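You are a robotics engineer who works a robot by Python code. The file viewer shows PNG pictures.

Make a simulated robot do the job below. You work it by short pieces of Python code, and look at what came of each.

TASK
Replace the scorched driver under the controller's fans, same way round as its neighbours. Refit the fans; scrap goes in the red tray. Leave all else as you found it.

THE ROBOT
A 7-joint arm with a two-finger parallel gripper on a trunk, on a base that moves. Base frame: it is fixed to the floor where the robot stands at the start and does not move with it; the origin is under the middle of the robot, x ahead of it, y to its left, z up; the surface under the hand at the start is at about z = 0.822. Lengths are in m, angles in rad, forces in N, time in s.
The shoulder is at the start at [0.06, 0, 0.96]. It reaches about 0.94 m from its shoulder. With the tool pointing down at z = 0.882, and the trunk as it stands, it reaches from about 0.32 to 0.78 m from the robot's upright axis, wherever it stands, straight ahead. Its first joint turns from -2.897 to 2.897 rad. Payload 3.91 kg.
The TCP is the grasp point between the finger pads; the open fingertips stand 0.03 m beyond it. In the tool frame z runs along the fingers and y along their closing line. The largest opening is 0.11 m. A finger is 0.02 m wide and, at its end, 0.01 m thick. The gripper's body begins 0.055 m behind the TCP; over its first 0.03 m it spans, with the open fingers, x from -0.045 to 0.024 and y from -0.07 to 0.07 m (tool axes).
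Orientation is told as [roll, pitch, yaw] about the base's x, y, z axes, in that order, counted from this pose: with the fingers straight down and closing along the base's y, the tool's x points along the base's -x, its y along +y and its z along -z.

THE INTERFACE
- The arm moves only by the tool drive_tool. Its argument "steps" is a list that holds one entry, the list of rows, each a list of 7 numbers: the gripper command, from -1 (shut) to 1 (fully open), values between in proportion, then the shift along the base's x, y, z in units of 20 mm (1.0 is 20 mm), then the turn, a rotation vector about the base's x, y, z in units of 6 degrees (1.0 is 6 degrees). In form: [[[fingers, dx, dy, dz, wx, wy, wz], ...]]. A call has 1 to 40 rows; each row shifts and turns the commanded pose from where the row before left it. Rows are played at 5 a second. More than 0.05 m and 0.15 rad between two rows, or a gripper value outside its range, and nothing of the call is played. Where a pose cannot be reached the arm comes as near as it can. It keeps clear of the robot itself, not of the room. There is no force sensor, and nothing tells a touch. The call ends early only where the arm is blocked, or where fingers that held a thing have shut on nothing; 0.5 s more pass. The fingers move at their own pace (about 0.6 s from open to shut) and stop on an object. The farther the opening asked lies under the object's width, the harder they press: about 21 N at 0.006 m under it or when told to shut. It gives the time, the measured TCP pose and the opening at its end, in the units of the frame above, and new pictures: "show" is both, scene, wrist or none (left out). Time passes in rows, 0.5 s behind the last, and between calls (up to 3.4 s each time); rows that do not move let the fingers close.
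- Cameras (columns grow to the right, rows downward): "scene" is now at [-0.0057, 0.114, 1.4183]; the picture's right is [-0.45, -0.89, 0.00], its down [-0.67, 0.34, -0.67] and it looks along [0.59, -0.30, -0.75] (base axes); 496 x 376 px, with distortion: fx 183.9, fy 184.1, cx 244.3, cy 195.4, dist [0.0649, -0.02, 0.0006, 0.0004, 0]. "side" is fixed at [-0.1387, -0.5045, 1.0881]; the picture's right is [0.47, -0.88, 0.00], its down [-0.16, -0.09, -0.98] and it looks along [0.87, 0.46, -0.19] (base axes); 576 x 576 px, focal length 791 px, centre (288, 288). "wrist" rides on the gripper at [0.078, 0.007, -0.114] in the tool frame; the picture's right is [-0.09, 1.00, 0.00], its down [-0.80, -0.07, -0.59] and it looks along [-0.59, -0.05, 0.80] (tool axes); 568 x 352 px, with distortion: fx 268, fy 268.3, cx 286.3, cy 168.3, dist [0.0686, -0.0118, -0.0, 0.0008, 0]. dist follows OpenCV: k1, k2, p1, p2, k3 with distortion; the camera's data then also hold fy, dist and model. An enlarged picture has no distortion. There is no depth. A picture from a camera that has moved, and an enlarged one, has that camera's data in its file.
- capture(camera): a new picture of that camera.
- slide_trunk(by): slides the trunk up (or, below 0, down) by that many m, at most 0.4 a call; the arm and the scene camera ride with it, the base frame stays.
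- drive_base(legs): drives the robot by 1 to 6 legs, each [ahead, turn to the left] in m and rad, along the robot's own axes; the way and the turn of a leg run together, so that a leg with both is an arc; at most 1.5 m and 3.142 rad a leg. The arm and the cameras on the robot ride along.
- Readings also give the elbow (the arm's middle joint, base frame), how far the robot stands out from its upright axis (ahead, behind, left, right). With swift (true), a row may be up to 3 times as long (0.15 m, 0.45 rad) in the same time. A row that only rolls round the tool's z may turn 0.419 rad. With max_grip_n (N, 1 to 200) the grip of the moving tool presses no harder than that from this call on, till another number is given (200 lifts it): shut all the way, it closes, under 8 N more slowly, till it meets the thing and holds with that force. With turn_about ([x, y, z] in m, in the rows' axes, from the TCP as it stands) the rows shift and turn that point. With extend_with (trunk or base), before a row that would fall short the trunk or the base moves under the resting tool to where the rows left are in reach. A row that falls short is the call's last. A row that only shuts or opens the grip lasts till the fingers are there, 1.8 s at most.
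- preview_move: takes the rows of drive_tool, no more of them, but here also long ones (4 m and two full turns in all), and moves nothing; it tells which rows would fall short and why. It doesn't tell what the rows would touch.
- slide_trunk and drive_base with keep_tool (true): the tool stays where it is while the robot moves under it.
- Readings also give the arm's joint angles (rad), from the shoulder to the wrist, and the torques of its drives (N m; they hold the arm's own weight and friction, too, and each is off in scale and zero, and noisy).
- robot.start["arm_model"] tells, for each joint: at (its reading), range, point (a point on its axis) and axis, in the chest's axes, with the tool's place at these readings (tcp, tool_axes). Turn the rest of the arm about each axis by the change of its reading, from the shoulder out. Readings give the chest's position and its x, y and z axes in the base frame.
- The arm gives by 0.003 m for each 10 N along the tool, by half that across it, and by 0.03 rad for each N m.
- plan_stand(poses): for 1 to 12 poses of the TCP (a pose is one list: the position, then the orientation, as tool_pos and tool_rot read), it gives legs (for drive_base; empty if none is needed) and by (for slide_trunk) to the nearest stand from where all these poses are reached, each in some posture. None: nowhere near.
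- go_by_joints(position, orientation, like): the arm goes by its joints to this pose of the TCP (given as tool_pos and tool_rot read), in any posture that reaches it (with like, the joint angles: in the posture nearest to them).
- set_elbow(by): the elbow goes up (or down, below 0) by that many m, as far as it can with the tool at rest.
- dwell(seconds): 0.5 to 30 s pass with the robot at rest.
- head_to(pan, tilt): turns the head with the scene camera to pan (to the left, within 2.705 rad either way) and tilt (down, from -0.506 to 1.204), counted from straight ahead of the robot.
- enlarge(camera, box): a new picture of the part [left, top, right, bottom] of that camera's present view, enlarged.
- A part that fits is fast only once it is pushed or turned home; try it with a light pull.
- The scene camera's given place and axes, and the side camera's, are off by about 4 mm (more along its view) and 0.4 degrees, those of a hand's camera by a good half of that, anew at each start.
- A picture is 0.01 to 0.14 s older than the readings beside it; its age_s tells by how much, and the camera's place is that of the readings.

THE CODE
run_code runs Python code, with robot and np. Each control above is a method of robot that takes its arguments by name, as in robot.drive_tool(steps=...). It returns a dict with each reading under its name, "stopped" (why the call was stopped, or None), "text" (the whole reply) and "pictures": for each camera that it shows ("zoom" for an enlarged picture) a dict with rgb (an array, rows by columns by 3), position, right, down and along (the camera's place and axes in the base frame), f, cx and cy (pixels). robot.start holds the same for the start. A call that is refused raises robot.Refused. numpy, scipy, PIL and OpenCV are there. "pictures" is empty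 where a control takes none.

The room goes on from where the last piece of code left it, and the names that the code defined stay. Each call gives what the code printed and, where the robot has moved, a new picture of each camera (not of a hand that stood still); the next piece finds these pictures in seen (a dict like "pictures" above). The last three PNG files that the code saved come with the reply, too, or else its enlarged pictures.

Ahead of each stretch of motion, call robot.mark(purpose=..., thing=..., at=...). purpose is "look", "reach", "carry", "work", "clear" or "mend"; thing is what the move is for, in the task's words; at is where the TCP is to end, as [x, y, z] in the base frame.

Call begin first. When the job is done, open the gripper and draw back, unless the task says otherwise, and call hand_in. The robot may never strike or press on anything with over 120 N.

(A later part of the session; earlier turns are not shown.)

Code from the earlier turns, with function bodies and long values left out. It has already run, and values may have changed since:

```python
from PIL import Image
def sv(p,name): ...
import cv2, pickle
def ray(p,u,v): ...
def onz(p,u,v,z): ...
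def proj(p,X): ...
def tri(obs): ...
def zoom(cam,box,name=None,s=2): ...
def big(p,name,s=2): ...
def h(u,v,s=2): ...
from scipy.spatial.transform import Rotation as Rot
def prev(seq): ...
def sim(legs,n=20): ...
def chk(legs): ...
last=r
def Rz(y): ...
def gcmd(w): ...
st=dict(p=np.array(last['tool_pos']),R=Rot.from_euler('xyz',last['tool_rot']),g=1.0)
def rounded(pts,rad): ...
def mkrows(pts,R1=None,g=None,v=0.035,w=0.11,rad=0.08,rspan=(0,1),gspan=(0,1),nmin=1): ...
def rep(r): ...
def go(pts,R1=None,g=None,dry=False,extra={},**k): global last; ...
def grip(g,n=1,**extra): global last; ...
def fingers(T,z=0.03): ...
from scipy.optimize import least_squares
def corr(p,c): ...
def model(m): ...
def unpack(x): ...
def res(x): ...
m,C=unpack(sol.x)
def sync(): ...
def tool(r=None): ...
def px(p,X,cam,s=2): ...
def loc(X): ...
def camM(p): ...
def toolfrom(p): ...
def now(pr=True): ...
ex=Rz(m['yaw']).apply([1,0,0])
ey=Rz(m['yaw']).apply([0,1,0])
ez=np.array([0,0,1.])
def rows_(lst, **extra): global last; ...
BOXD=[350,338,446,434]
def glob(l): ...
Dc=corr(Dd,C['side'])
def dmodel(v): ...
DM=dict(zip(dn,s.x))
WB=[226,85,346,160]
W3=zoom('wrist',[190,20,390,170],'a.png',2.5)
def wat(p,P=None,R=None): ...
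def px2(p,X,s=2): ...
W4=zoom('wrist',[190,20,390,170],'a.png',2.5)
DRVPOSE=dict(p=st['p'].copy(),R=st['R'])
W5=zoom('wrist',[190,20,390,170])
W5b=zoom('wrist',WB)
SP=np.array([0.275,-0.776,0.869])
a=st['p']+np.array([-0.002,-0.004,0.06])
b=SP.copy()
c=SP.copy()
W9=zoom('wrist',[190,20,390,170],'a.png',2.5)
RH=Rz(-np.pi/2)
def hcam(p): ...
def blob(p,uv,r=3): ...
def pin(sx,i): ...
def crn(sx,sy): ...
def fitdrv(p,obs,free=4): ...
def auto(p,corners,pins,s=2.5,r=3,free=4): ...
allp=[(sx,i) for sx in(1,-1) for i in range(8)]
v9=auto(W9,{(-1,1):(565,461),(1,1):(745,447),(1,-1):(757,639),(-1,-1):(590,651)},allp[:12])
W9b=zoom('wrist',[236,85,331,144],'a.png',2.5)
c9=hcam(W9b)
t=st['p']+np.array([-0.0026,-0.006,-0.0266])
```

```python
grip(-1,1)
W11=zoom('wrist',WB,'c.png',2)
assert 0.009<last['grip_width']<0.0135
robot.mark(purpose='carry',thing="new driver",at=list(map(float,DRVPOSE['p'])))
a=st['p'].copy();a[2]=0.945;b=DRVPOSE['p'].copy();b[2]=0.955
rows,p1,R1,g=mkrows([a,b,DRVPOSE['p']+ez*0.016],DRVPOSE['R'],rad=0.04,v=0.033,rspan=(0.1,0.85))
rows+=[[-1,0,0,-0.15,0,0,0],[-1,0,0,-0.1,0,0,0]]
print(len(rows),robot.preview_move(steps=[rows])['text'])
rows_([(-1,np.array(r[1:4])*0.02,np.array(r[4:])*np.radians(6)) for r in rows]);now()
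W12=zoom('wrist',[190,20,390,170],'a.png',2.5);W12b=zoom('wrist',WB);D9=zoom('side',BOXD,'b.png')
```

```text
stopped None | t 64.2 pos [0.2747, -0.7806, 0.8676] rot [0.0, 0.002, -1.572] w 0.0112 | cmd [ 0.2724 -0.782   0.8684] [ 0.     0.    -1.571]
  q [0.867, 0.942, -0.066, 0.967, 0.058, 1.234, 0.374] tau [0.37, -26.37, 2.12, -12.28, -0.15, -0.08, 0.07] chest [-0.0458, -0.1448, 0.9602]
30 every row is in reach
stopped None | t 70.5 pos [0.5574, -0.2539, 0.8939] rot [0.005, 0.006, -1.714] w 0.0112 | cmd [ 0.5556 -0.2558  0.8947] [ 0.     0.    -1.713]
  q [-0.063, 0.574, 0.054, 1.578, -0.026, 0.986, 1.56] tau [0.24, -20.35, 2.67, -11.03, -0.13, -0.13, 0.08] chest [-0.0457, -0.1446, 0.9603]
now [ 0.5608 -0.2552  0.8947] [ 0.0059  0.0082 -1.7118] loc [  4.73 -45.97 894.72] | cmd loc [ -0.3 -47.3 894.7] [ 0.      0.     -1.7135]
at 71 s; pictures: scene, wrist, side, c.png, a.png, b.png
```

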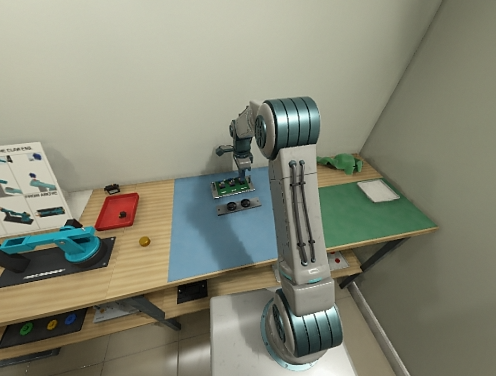

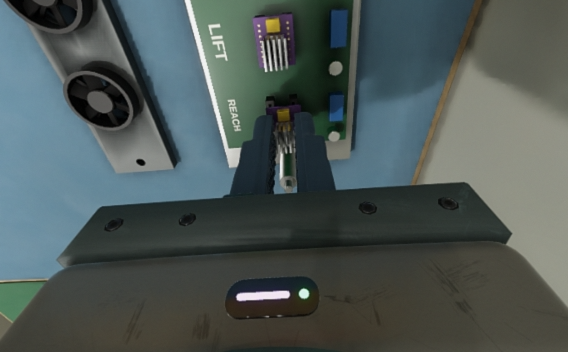

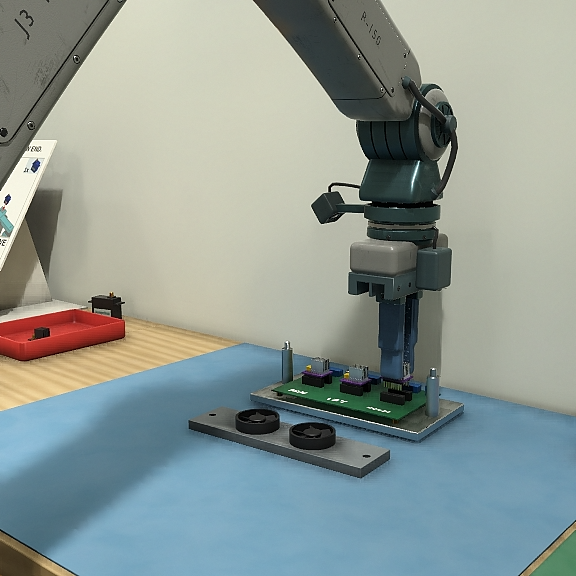

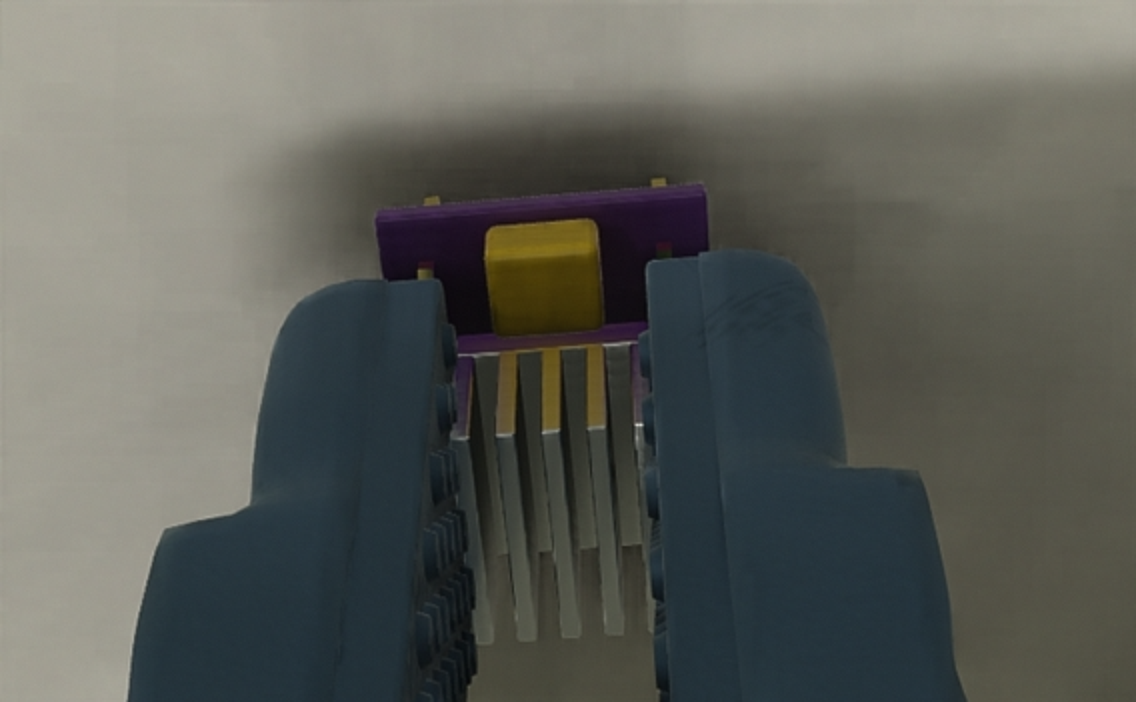

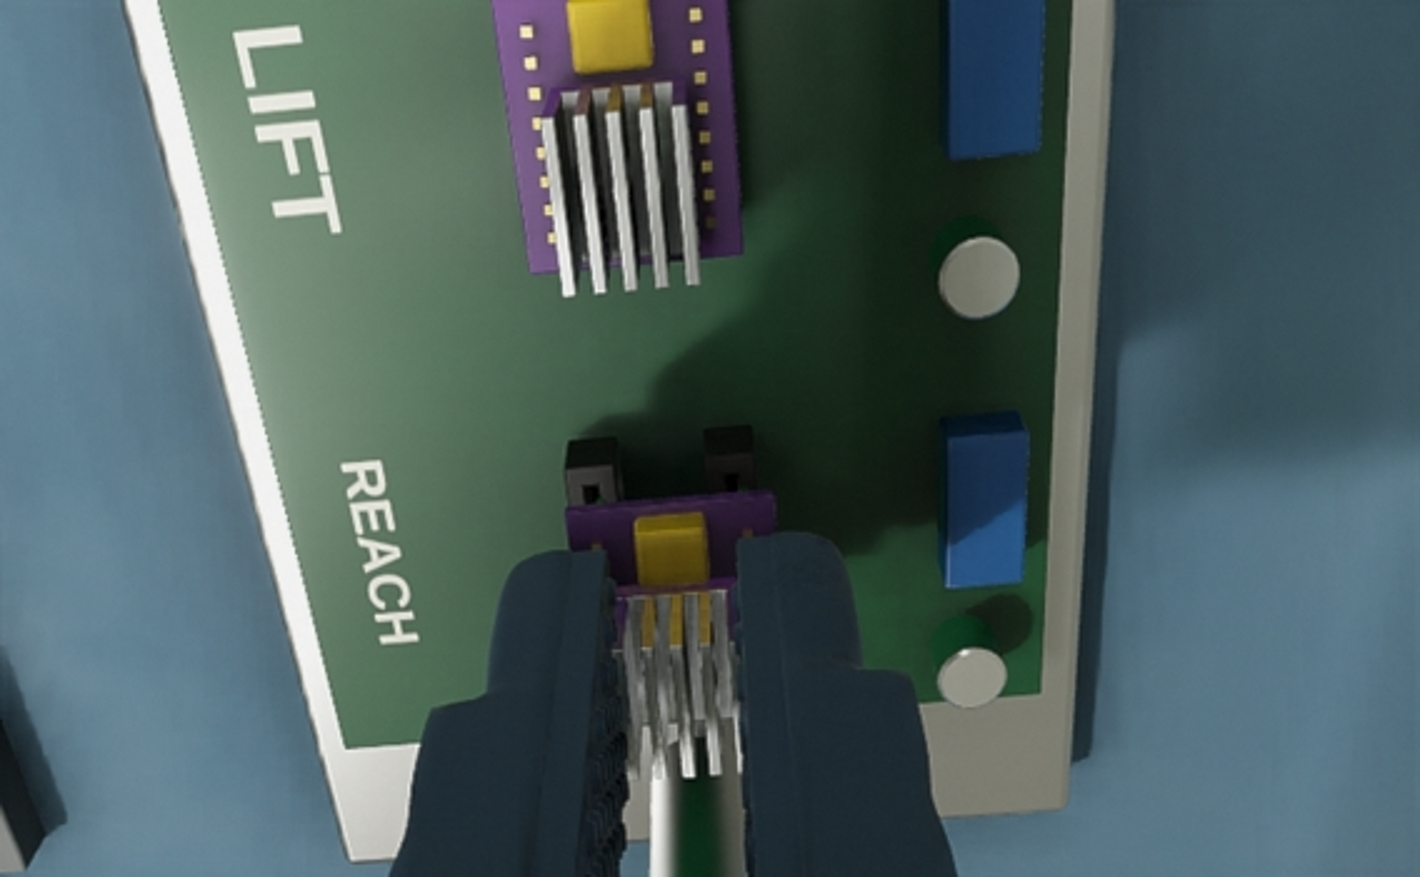

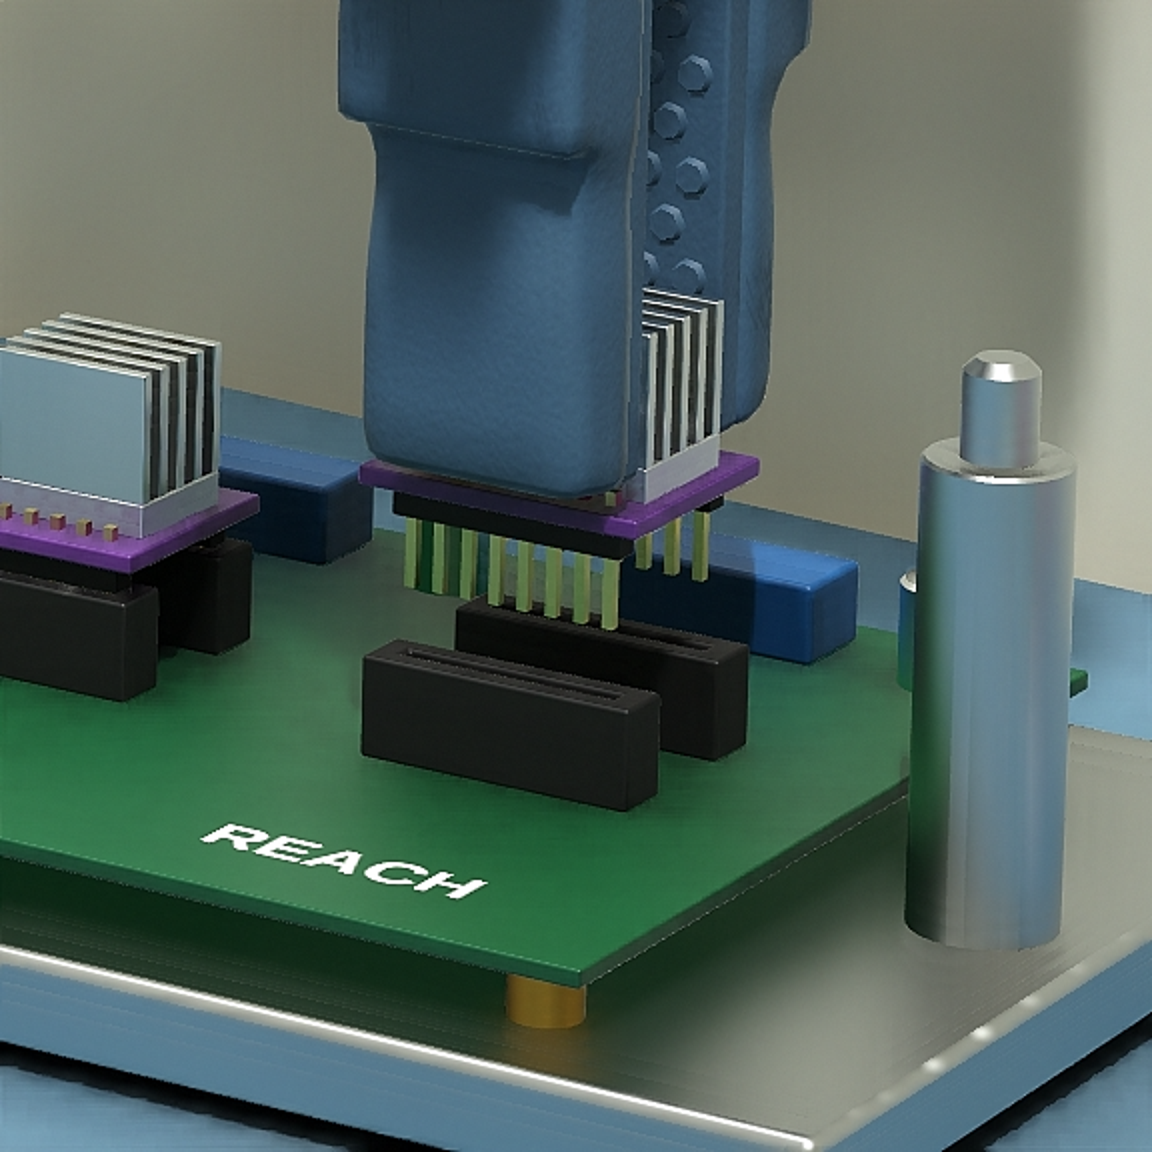

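```python
def gray(p): return cv2.cvtColor(p['rgb'].astype(np.uint8),cv2.COLOR_RGB2GRAY).astype(np.float32)
def match(pa,ca,pb,cb,X,r=14,sr=14):
    # match a horizontal patch around X from picture a into picture b
    ub=proj(cb,X)[0];g=np.arange(-r,r+1)
    q=np.array([[-r,-r],[r,-r],[r,r],[-r,r]],float)
    src=np.array([proj(ca,onz(cb,*(ub+d),X[2]))[0] for d in q],np.float32)
    H=cv2.getPerspectiveTransform(src,(q+r).astype(np.float32))
    T=cv2.warpPerspective(gray(pa),H,(2*r+1,2*r+1),flags=cv2.INTER_CUBIC,borderMode=cv2.BORDER_REPLICATE)
    S=cv2.getRectSubPix(gray(pb),(2*(r+sr)+1,)*2,(float(ub[0]),float(ub[1])))
    cc=cv2.matchTemplate(S,T,cv2.TM_CCOEFF_NORMED);j,i=np.unravel_index(cc[1:-1,1:-1].argmax(),(2*sr-1,)*2);i+=1;j+=1
    dx=0.5*(cc[j,i-1]-cc[j,i+1])/(cc[j,i-1]-2*cc[j,i]+cc[j,i+1]);dy=0.5*(cc[j-1,i]-cc[j+1,i])/(cc[j-1,i]-2*cc[j,i]+cc[j+1,i])
    return ub+[i-sr+dx,j-sr+dy],cc[j,i]
REF=wat(W5,DRVPOSE['p'],DRVPOSE['R'])
feat=[((250,70),.8389),((275,150),.8389),((305,230),.8389),((358,510),.8389),((378,590),.8389),((385,655),.8389),((1010,297),.849),((1015,465),.846),((1015,610),.846),((1025,160),.846),((640,310),.8653),((622,130),.8653),((718,135),.8526),((535,105),.8526),((598,462),.8389),((742,450),.8389)]
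FX=[onz(REF,*h(*uv,2.5),z) for uv,z in feat]
def relpose(p,ref=None,refp=None,FX_=None,base=None):
    ref=ref or REF;refp=refp or W5;FX_=FX_ or FX;base=base or DRVPOSE
    v=np.r_[Rz(m['yaw']).inv().apply(st['p']-base['p'])*1000,0,0,0]
    def cam(v): return wat(p,base['p']+Rz(m['yaw']).apply(v[:3])/1000,Rot.from_rotvec(Rz(m['yaw']).apply(v[3:])/1000)*base['R'])
    for it in range(2):
        ob=[(X,*match(refp,ref,p,cam(v),X)) for X in FX_];ob=[o for o in ob if o[2]>0.75]
        s=least_squares(lambda v:np.r_[np.concatenate([(proj(cam(v),X)[0]-uv)/0.25 for X,uv,c in ob]),v[3:]/6],v,loss='soft_l1');v=s.x
    print('n',len(ob),'TCP rel mm',v[:3].round(2),'rot mrad',v[3:].round(1),'at pins',(v[:3]+np.cross(v[3:]/1000,[0,0,-43])).round(2),'rms',np.sqrt((s.fun**2).mean()).round(2));return v
v=relpose(W12)
def sideoff(dx,obs):
    base=[(DM['x0']-DM['pw'],DM['y0']+DM['pl'],DM['pz']),(DM['x0']-DM['pw'],DM['y0']-DM['pl'],DM['pz']),(DM['x0']+DM['pw'],DM['y0']-DM['pl'],DM['pz'])];old=[(358,606),(634,664),(758,595)]
    s=least_squares(lambda w:np.concatenate([(proj(Dc,glob(np.array(b)+[dx,*w]))[0]-proj(Dc,glob(b))[0])*2-(np.array(o)-o0) for b,o,o0 in zip(base,obs,old)]),[0,10]);print('side dy,dz',s.x.round(2),s.fun.round(1))
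sideoff(v[0]-v[4]*0.033,[(361,465),(636,521),(760,457)])
Image.fromarray(np.vstack([np.clip(W5b['rgb'][:220]*2.0,0,255),np.clip(W12b['rgb'][:220]*2.0,0,255)]).astype(np.uint8)).resize((1136,880),Image.BICUBIC).save('a.png')
```

```text
n 16 TCP rel mm [ 1.1   0.74 10.12] rot mrad [ 4.8 -3.2  4.8] at pins [ 1.24  0.95 10.12] rms 1.92
side dy,dz [ 0.74 11.17] [-0.9  1.1  0.4  0.4  0.5 -1.5]
at 71 s; pictures: a.png
```

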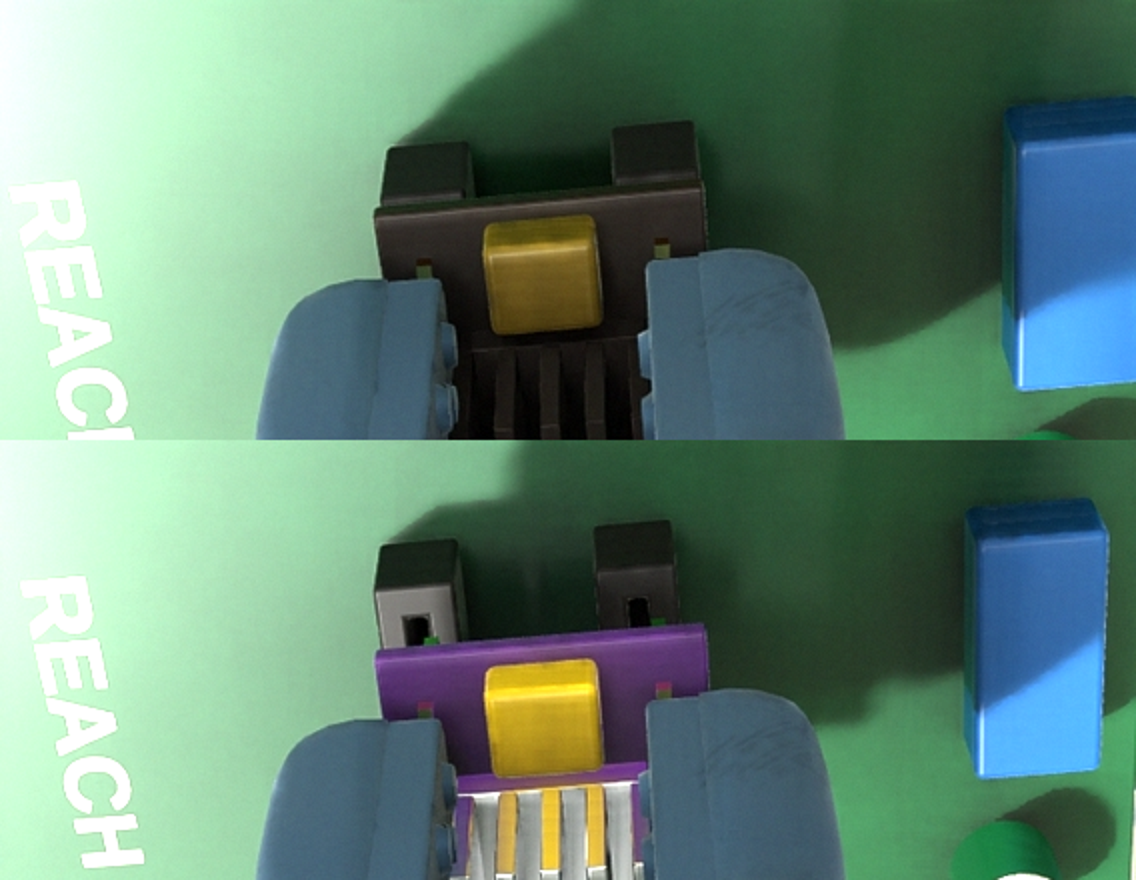

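```python
rows_([(-1,-ex*0.0007-ey*0.0004-ez*0.0018),(-1,-ex*0.0005-ey*0.0003-ez*0.0017)]);now()
def look():
    global Wn,Wnb,Dn
    Wn=zoom('wrist',[190,20,390,170]);Wnb=zoom('wrist',WB);Dn=zoom('side',BOXD,'b.png')
    Image.fromarray(np.clip(Wnb['rgb'][20:200,130:420]*2.0,0,255).astype(np.uint8)).resize((1160,720),Image.BICUBIC).save('a.png')
    return relpose(Wn)
v=look()
```

```text
stopped None | t 71.2 pos [0.5539, -0.2571, 0.8897] rot [0.003, 0.006, -1.714] w 0.0112 | cmd [ 0.5543 -0.2563  0.8912] [ 0.     0.    -1.713]
  q [-0.059, 0.578, 0.052, 1.583, -0.026, 0.977, 1.557] tau [0.34, -20.38, 2.65, -12.03, -0.13, -0.33, 0.05] chest [-0.0459, -0.1446, 0.9603]
now [ 0.559  -0.2573  0.8913] [ 0.0036  0.007  -1.711 ] loc [  3.23 -48.32 891.32] | cmd loc [ -1.5 -48.  891.2] [ 0.      0.     -1.7135]
n 16 TCP rel mm [-0.05 -1.55  6.2 ] rot mrad [ 5.  -1.9  5.1] at pins [ 0.03 -1.33  6.2 ] rms 8.95
at 71 s; pictures: scene, wrist, side, b.png, a.png
```

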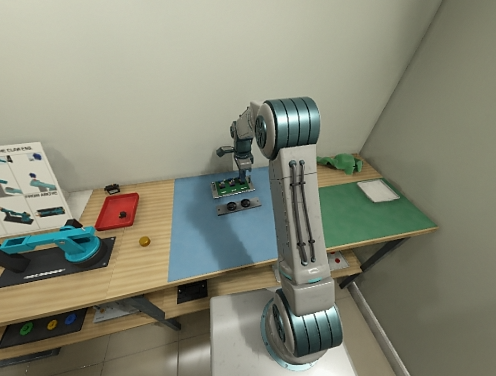

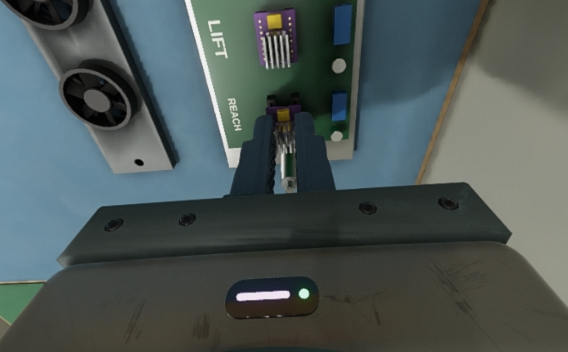

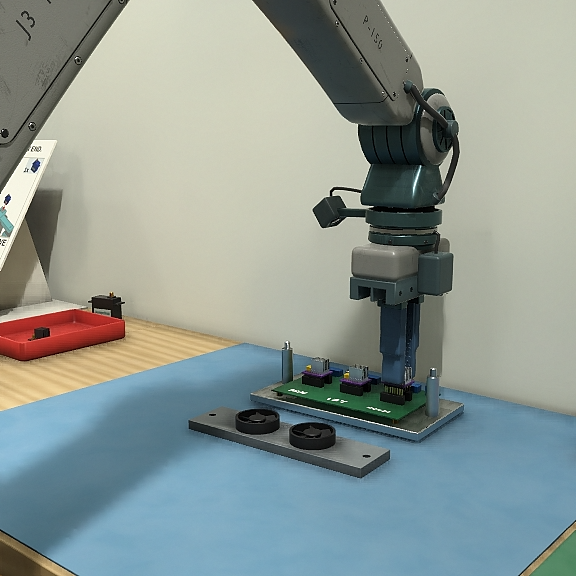

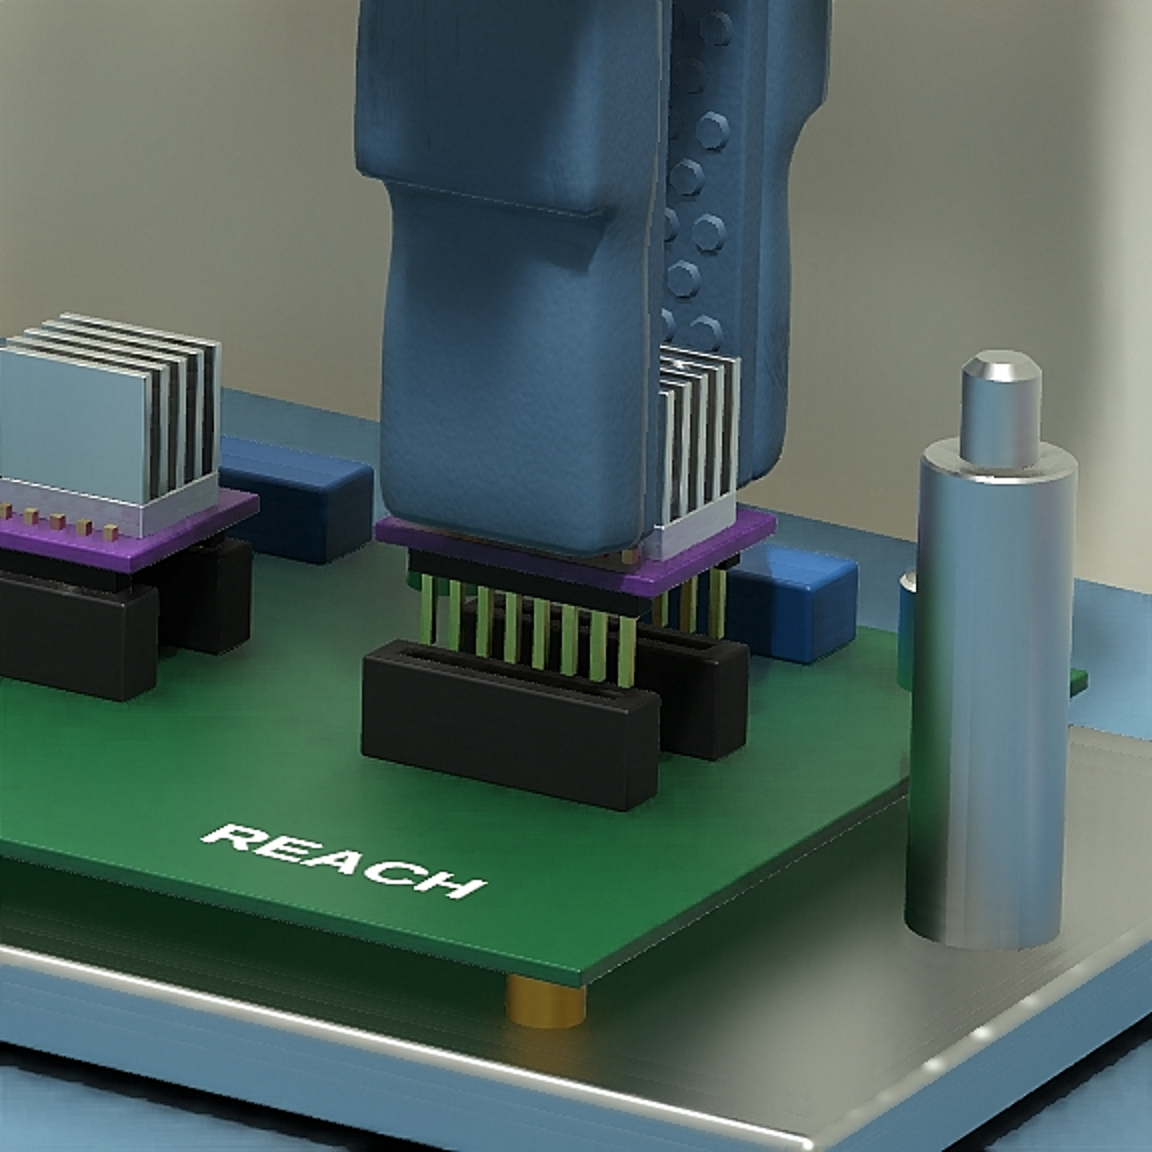

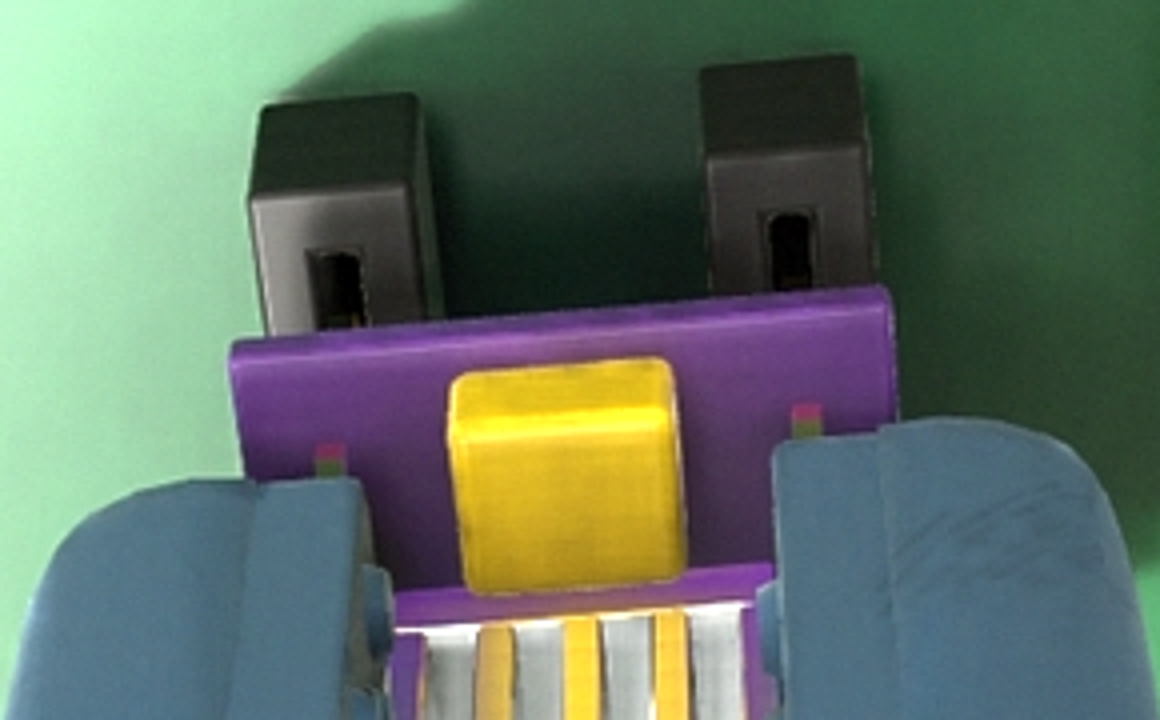

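```python
sideoff(0.0,[(377,522),(653,579),(777,513)])
Dprev=Dn
v=look();now()
def sshift(pa,pb,box):
    l,t,r,b=[int(x/2) for x in box];T=gray(pa)[t:b,l:r]
    cc=cv2.matchTemplate(gray(pb),T,cv2.TM_CCOEFF_NORMED);j,i=np.unravel_index(cc[1:-1,1:-1].argmax(),cc[1:-1,1:-1].shape);i+=1;j+=1
    dx=0.5*(cc[j,i-1]-cc[j,i+1])/(cc[j,i-1]-2*cc[j,i]+cc[j,i+1]);dy=0.5*(cc[j-1,i]-cc[j+1,i])/(cc[j-1,i]-2*cc[j,i]+cc[j+1,i])
    return np.array([i+dx-l,j+dy-t])*2,cc[j,i]
print(sshift(Dprev,Dn,(600,300,790,600)))
```

```text
side dy,dz [-1.49  7.19] [-0.8  0.7  0.4  0.3  0.3 -1. ]
n 16 TCP rel mm [-0.05 -1.55  6.19] rot mrad [ 4.9 -1.9  5.1] at pins [ 0.03 -1.33  6.19] rms 8.97
now [ 0.559  -0.2573  0.8913] [ 0.0036  0.007  -1.711 ] loc [  3.23 -48.32 891.32] | cmd loc [ -1.5 -48.  891.2] [ 0.      0.     -1.7135]
(array([-0.00092929,  0.00706016]), np.float32(0.9995132))
at 71 s; pictures: b.png, a.png
```

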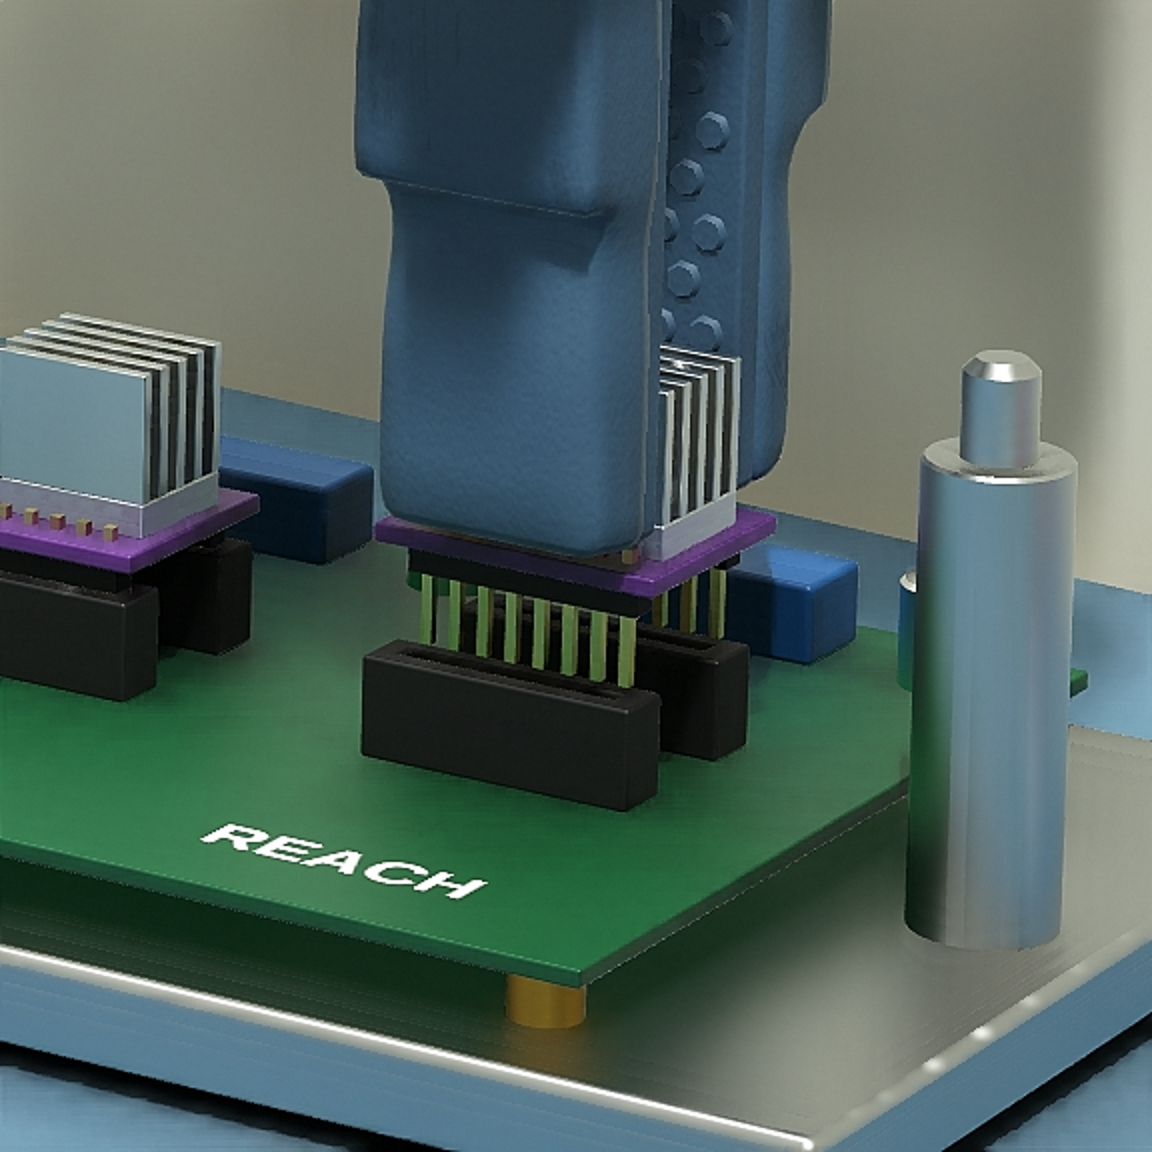

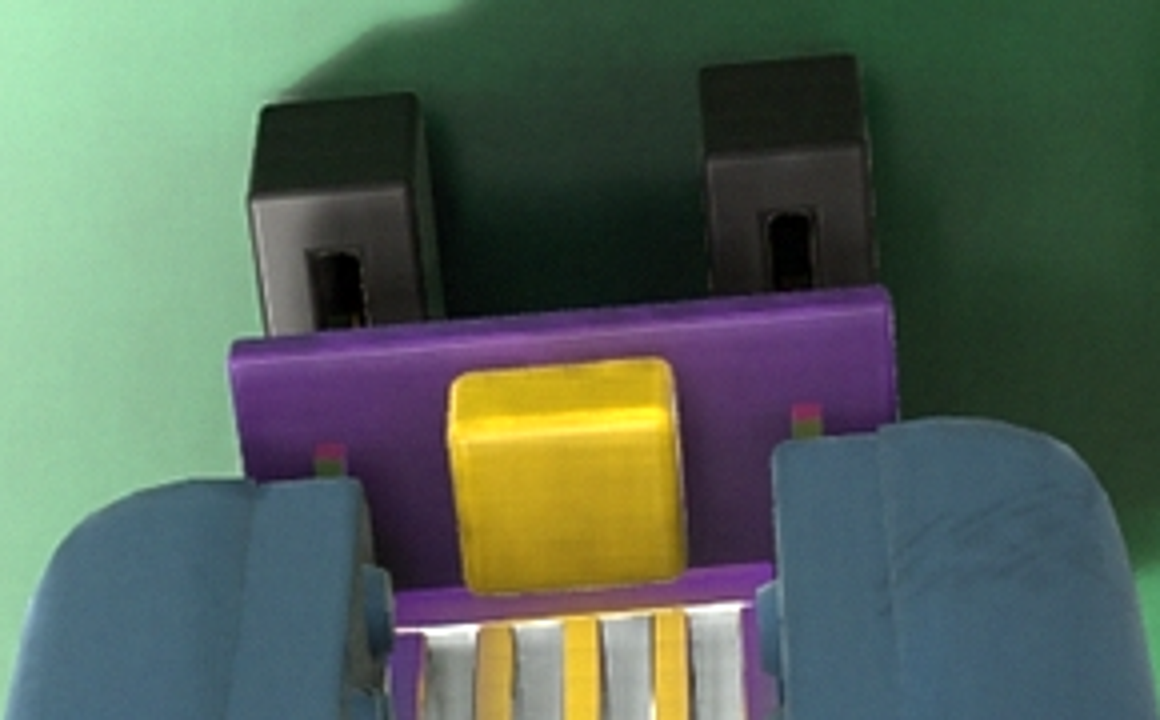

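```python
rows_([(-1,ey*0.0005),(-1,ey*0.0005)]);now()
v=look();d,c_=sshift(Dprev,Dn,(600,300,790,580));print(d,c_)
sideoff(v[0]-v[4]*0.033,np.array([(377,522),(653,579),(777,513)])+d)
```

```text
stopped None | t 71.7 pos [0.5559, -0.2552, 0.8909] rot [0.003, 0.006, -1.714] w 0.0112 | cmd [ 0.5545 -0.2553  0.8912] [ 0.     0.    -1.713]
  q [-0.061, 0.578, 0.052, 1.585, -0.026, 0.977, 1.559] tau [0.23, -21.06, 2.87, -11.66, -0.06, -0.38, 0.06] chest [-0.0458, -0.1446, 0.9603]
now [ 0.5586 -0.2556  0.8907] [ 0.0039  0.0078 -1.7121] loc [  2.66 -46.68 890.66] | cmd loc [ -1.5 -47.  891.2] [ 0.      0.     -1.7135]
n 16 TCP rel mm [-0.02 -0.64  6.12] rot mrad [ 3.9 -1.2  5.3] at pins [ 0.03 -0.47  6.12] rms 1.41
[-9.57814068 -0.19607256] 0.9158479
side dy,dz [-0.64  7.04] [-0.6  0.7  0.2  0.3  0.3 -1. ]
at 72 s; pictures: scene, wrist, side, b.png, a.png
```

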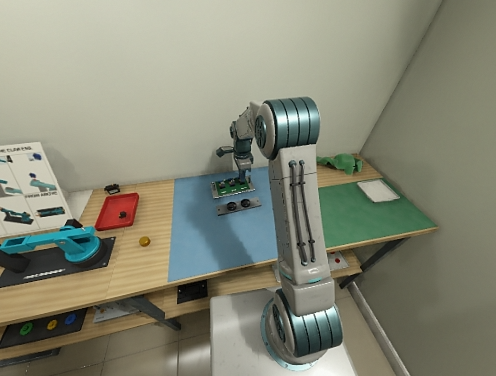

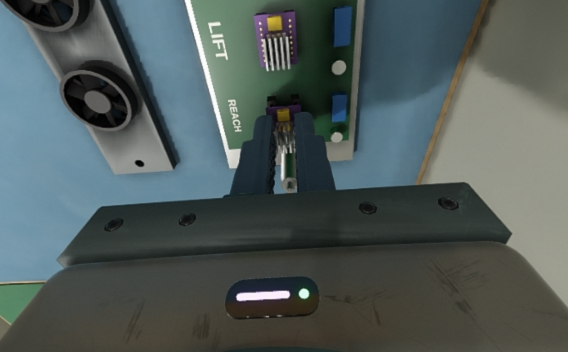

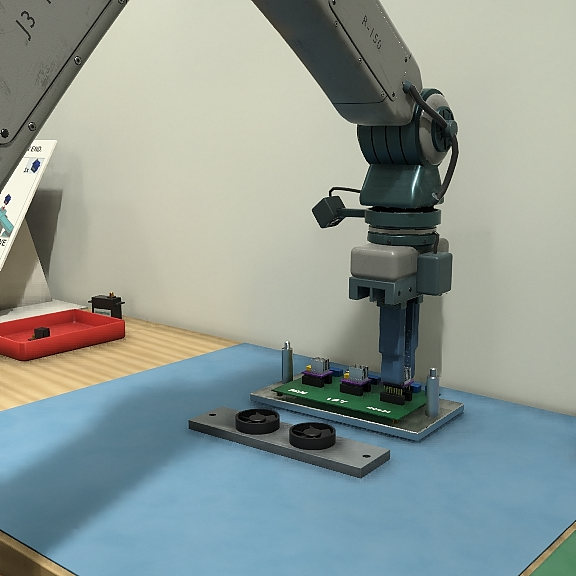

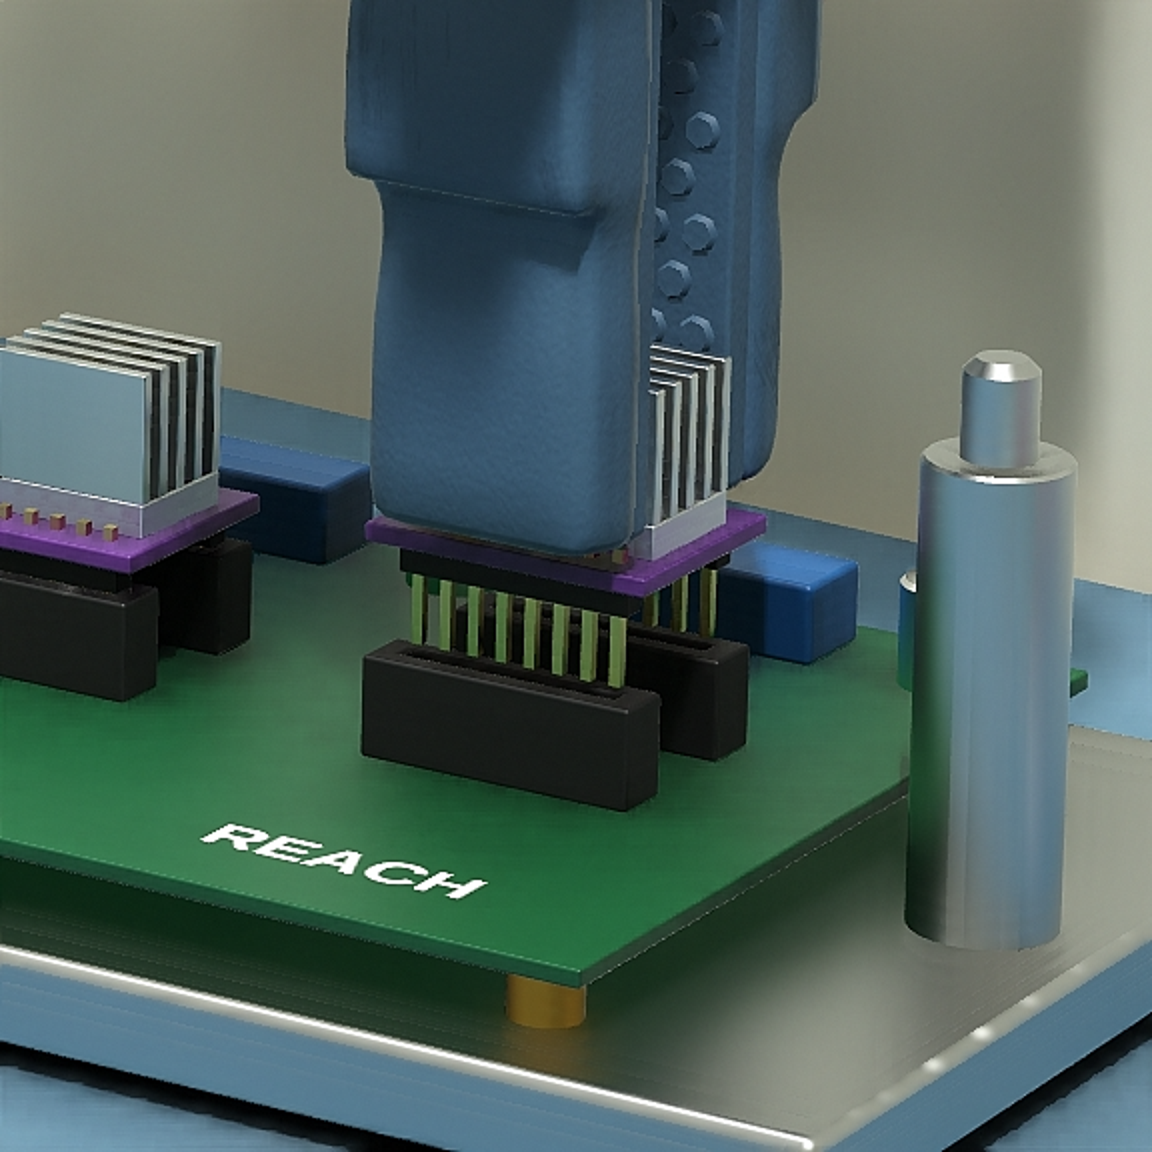

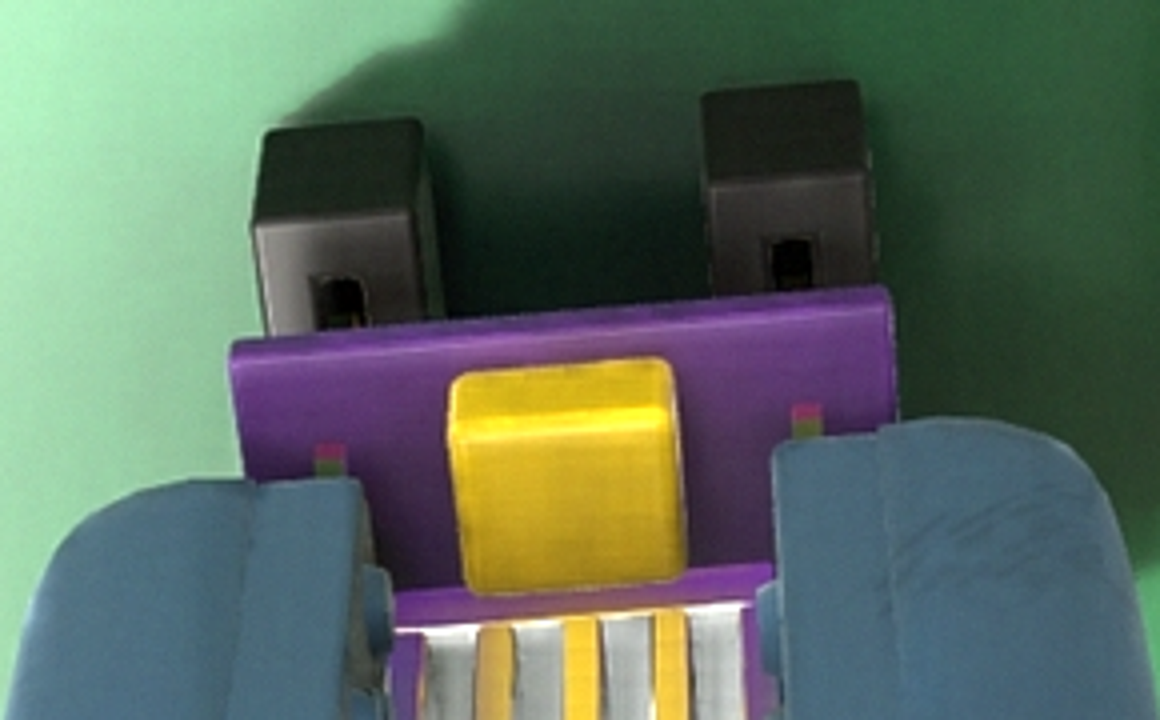

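```python
robot.mark(purpose='work',thing="new driver",at=list(map(float,st['p']-ez*0.007)))
rows_([(-1,ey*0.00055),(-1,-ez*0.001),(-1,-ez*0.0015),(-1,-ez*0.0015)]);now()
v=look();d,c_=sshift(Dprev,Dn,(600,300,790,580));print(d,c_)
sideoff(v[0]-v[4]*0.033,np.array([(377,522),(653,579),(777,513)])+d)
```

```text
stopped None | t 72.7 pos [0.5566, -0.2522, 0.8887] rot [0.007, 0.007, -1.712] w 0.0112 | cmd [ 0.5545 -0.2548  0.8872] [ 0.     0.    -1.713]
  q [-0.065, 0.578, 0.052, 1.588, -0.026, 0.97, 1.56] tau [0.15, -17.76, 2.75, -9.42, -0.06, -0.24, 0.07] chest [-0.0459, -0.1446, 0.9604]
now [ 0.5589 -0.2537  0.8889] [ 0.0078  0.0082 -1.7123] loc [  2.62 -44.78 888.91] | cmd loc [ -1.5  -46.45 887.2 ] [ 0.      0.     -1.7135]
n 16 TCP rel mm [-0.19  0.78  4.97] rot mrad [ 6.1 -5.1  5.1] at pins [0.03 1.05 4.97] rms 1.08
[-27.739342    11.85343458] 0.8958822
side dy,dz [0.92 5.77] [-0.1  0.7 -0.1  0.4  0.2 -1.1]
at 73 s; pictures: scene, wrist, side, b.png, a.png
```

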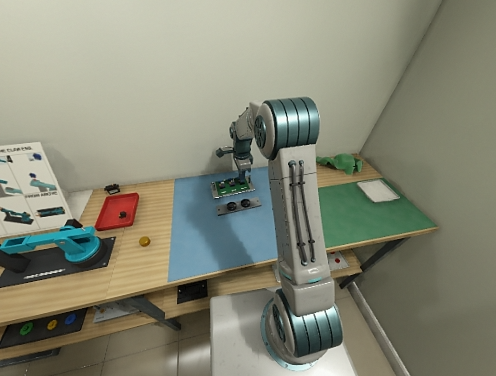

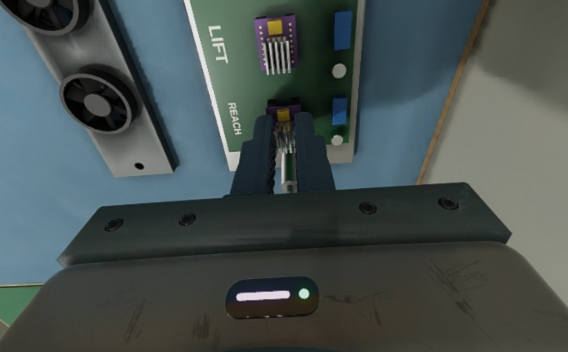

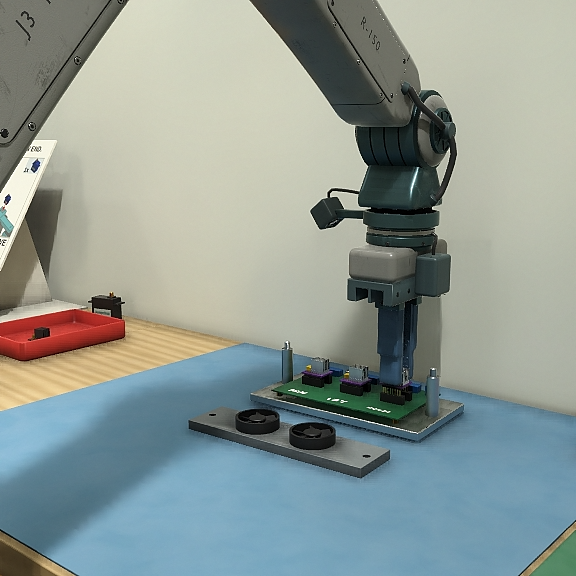

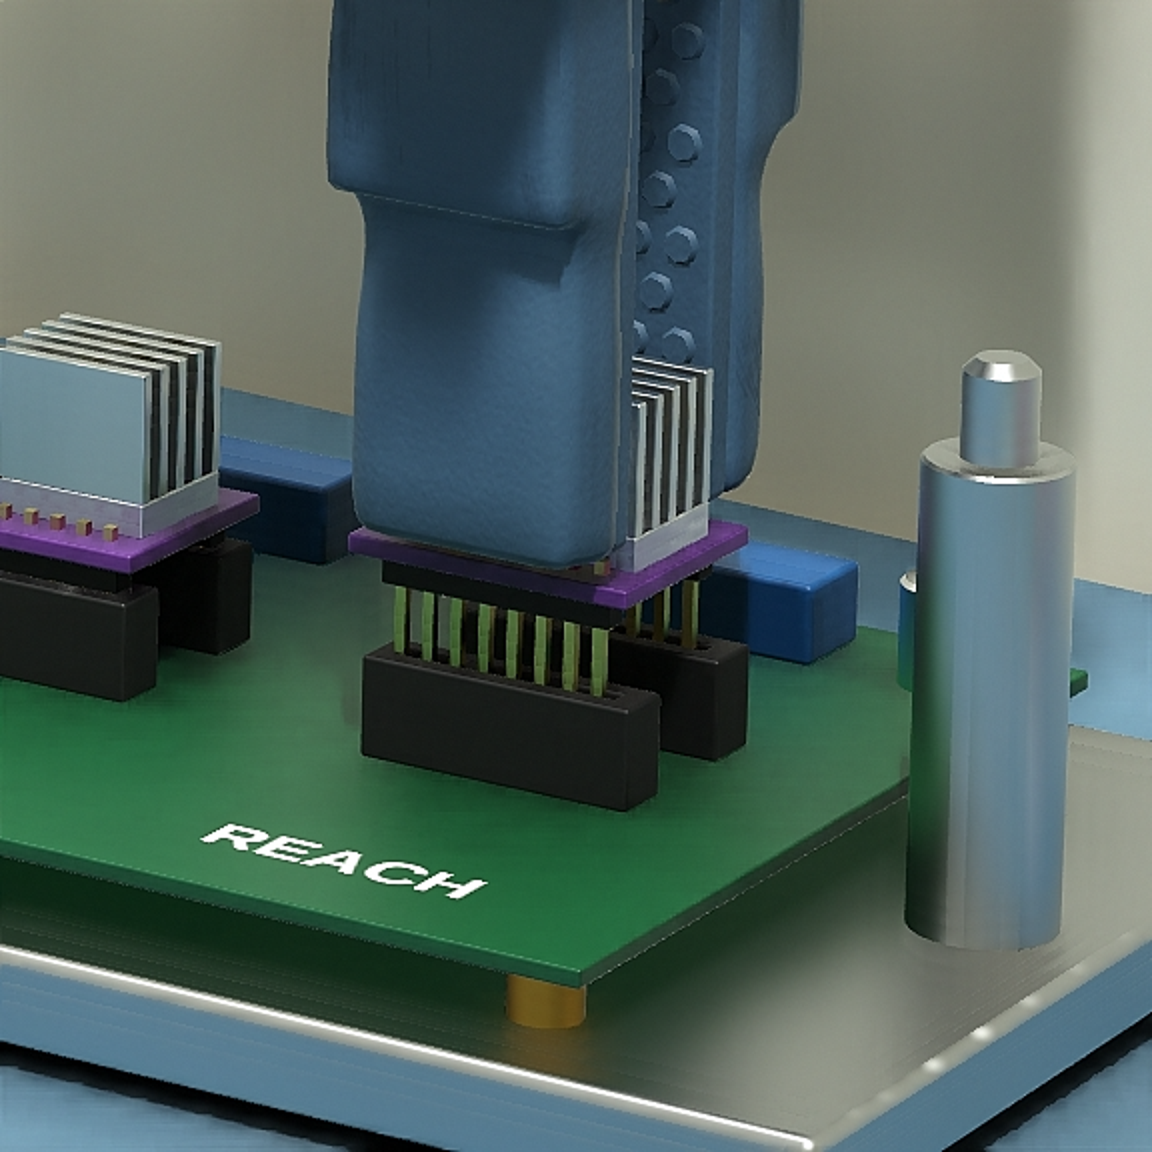

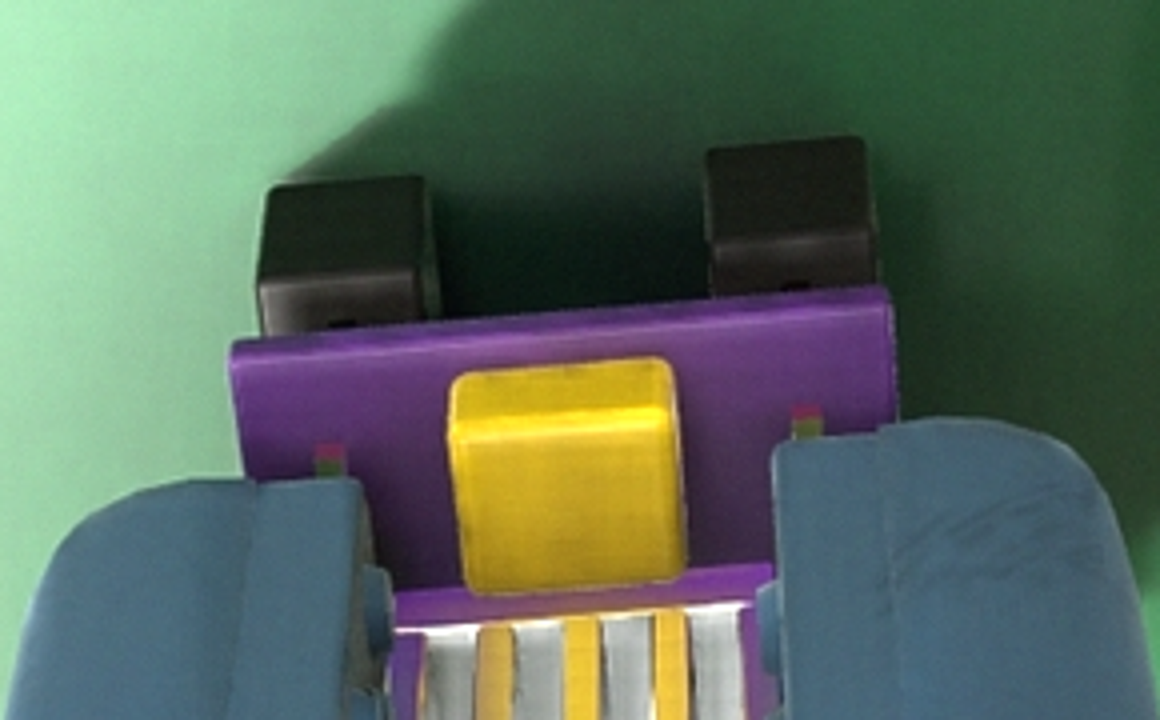

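```python
rows_([(-1,ez*0.001-ey*0.0003),(-1,-ey*0.0003),(-1,-ey*0.0003)]);now()
v=look();d,c_=sshift(Dprev,Dn,(600,300,790,580));print(d,c_)
sideoff(v[0]-v[4]*0.033,np.array([(377,522),(653,579),(777,513)])+d)
```

```text
stopped None | t 73.6 pos [0.5565, -0.2524, 0.8885] rot [0.007, 0.007, -1.711] w 0.0112 | cmd [ 0.5544 -0.2557  0.8882] [ 0.     0.    -1.713]
  q [-0.063, 0.578, 0.052, 1.588, -0.024, 0.97, 1.559] tau [0.93, -19.48, 2.51, -9.42, -0.24, -0.08, 0.05] chest [-0.0458, -0.1446, 0.9603]
now [ 0.5589 -0.2539  0.8888] [ 0.0077  0.0089 -1.712 ] loc [  2.68 -44.99 888.75] | cmd loc [ -1.5  -47.35 888.2 ] [ 0.      0.     -1.7135]
n 16 TCP rel mm [-0.19  0.61  4.68] rot mrad [ 5.7 -4.   5.3] at pins [-0.01  0.86  4.68] rms 1.33
[-26.47573441  14.45711508] 0.82911867
side dy,dz [0.79 5.59] [-0.2  0.7 -0.1  0.4  0.2 -1.1]
at 74 s; pictures: scene, wrist, side, b.png, a.png
```

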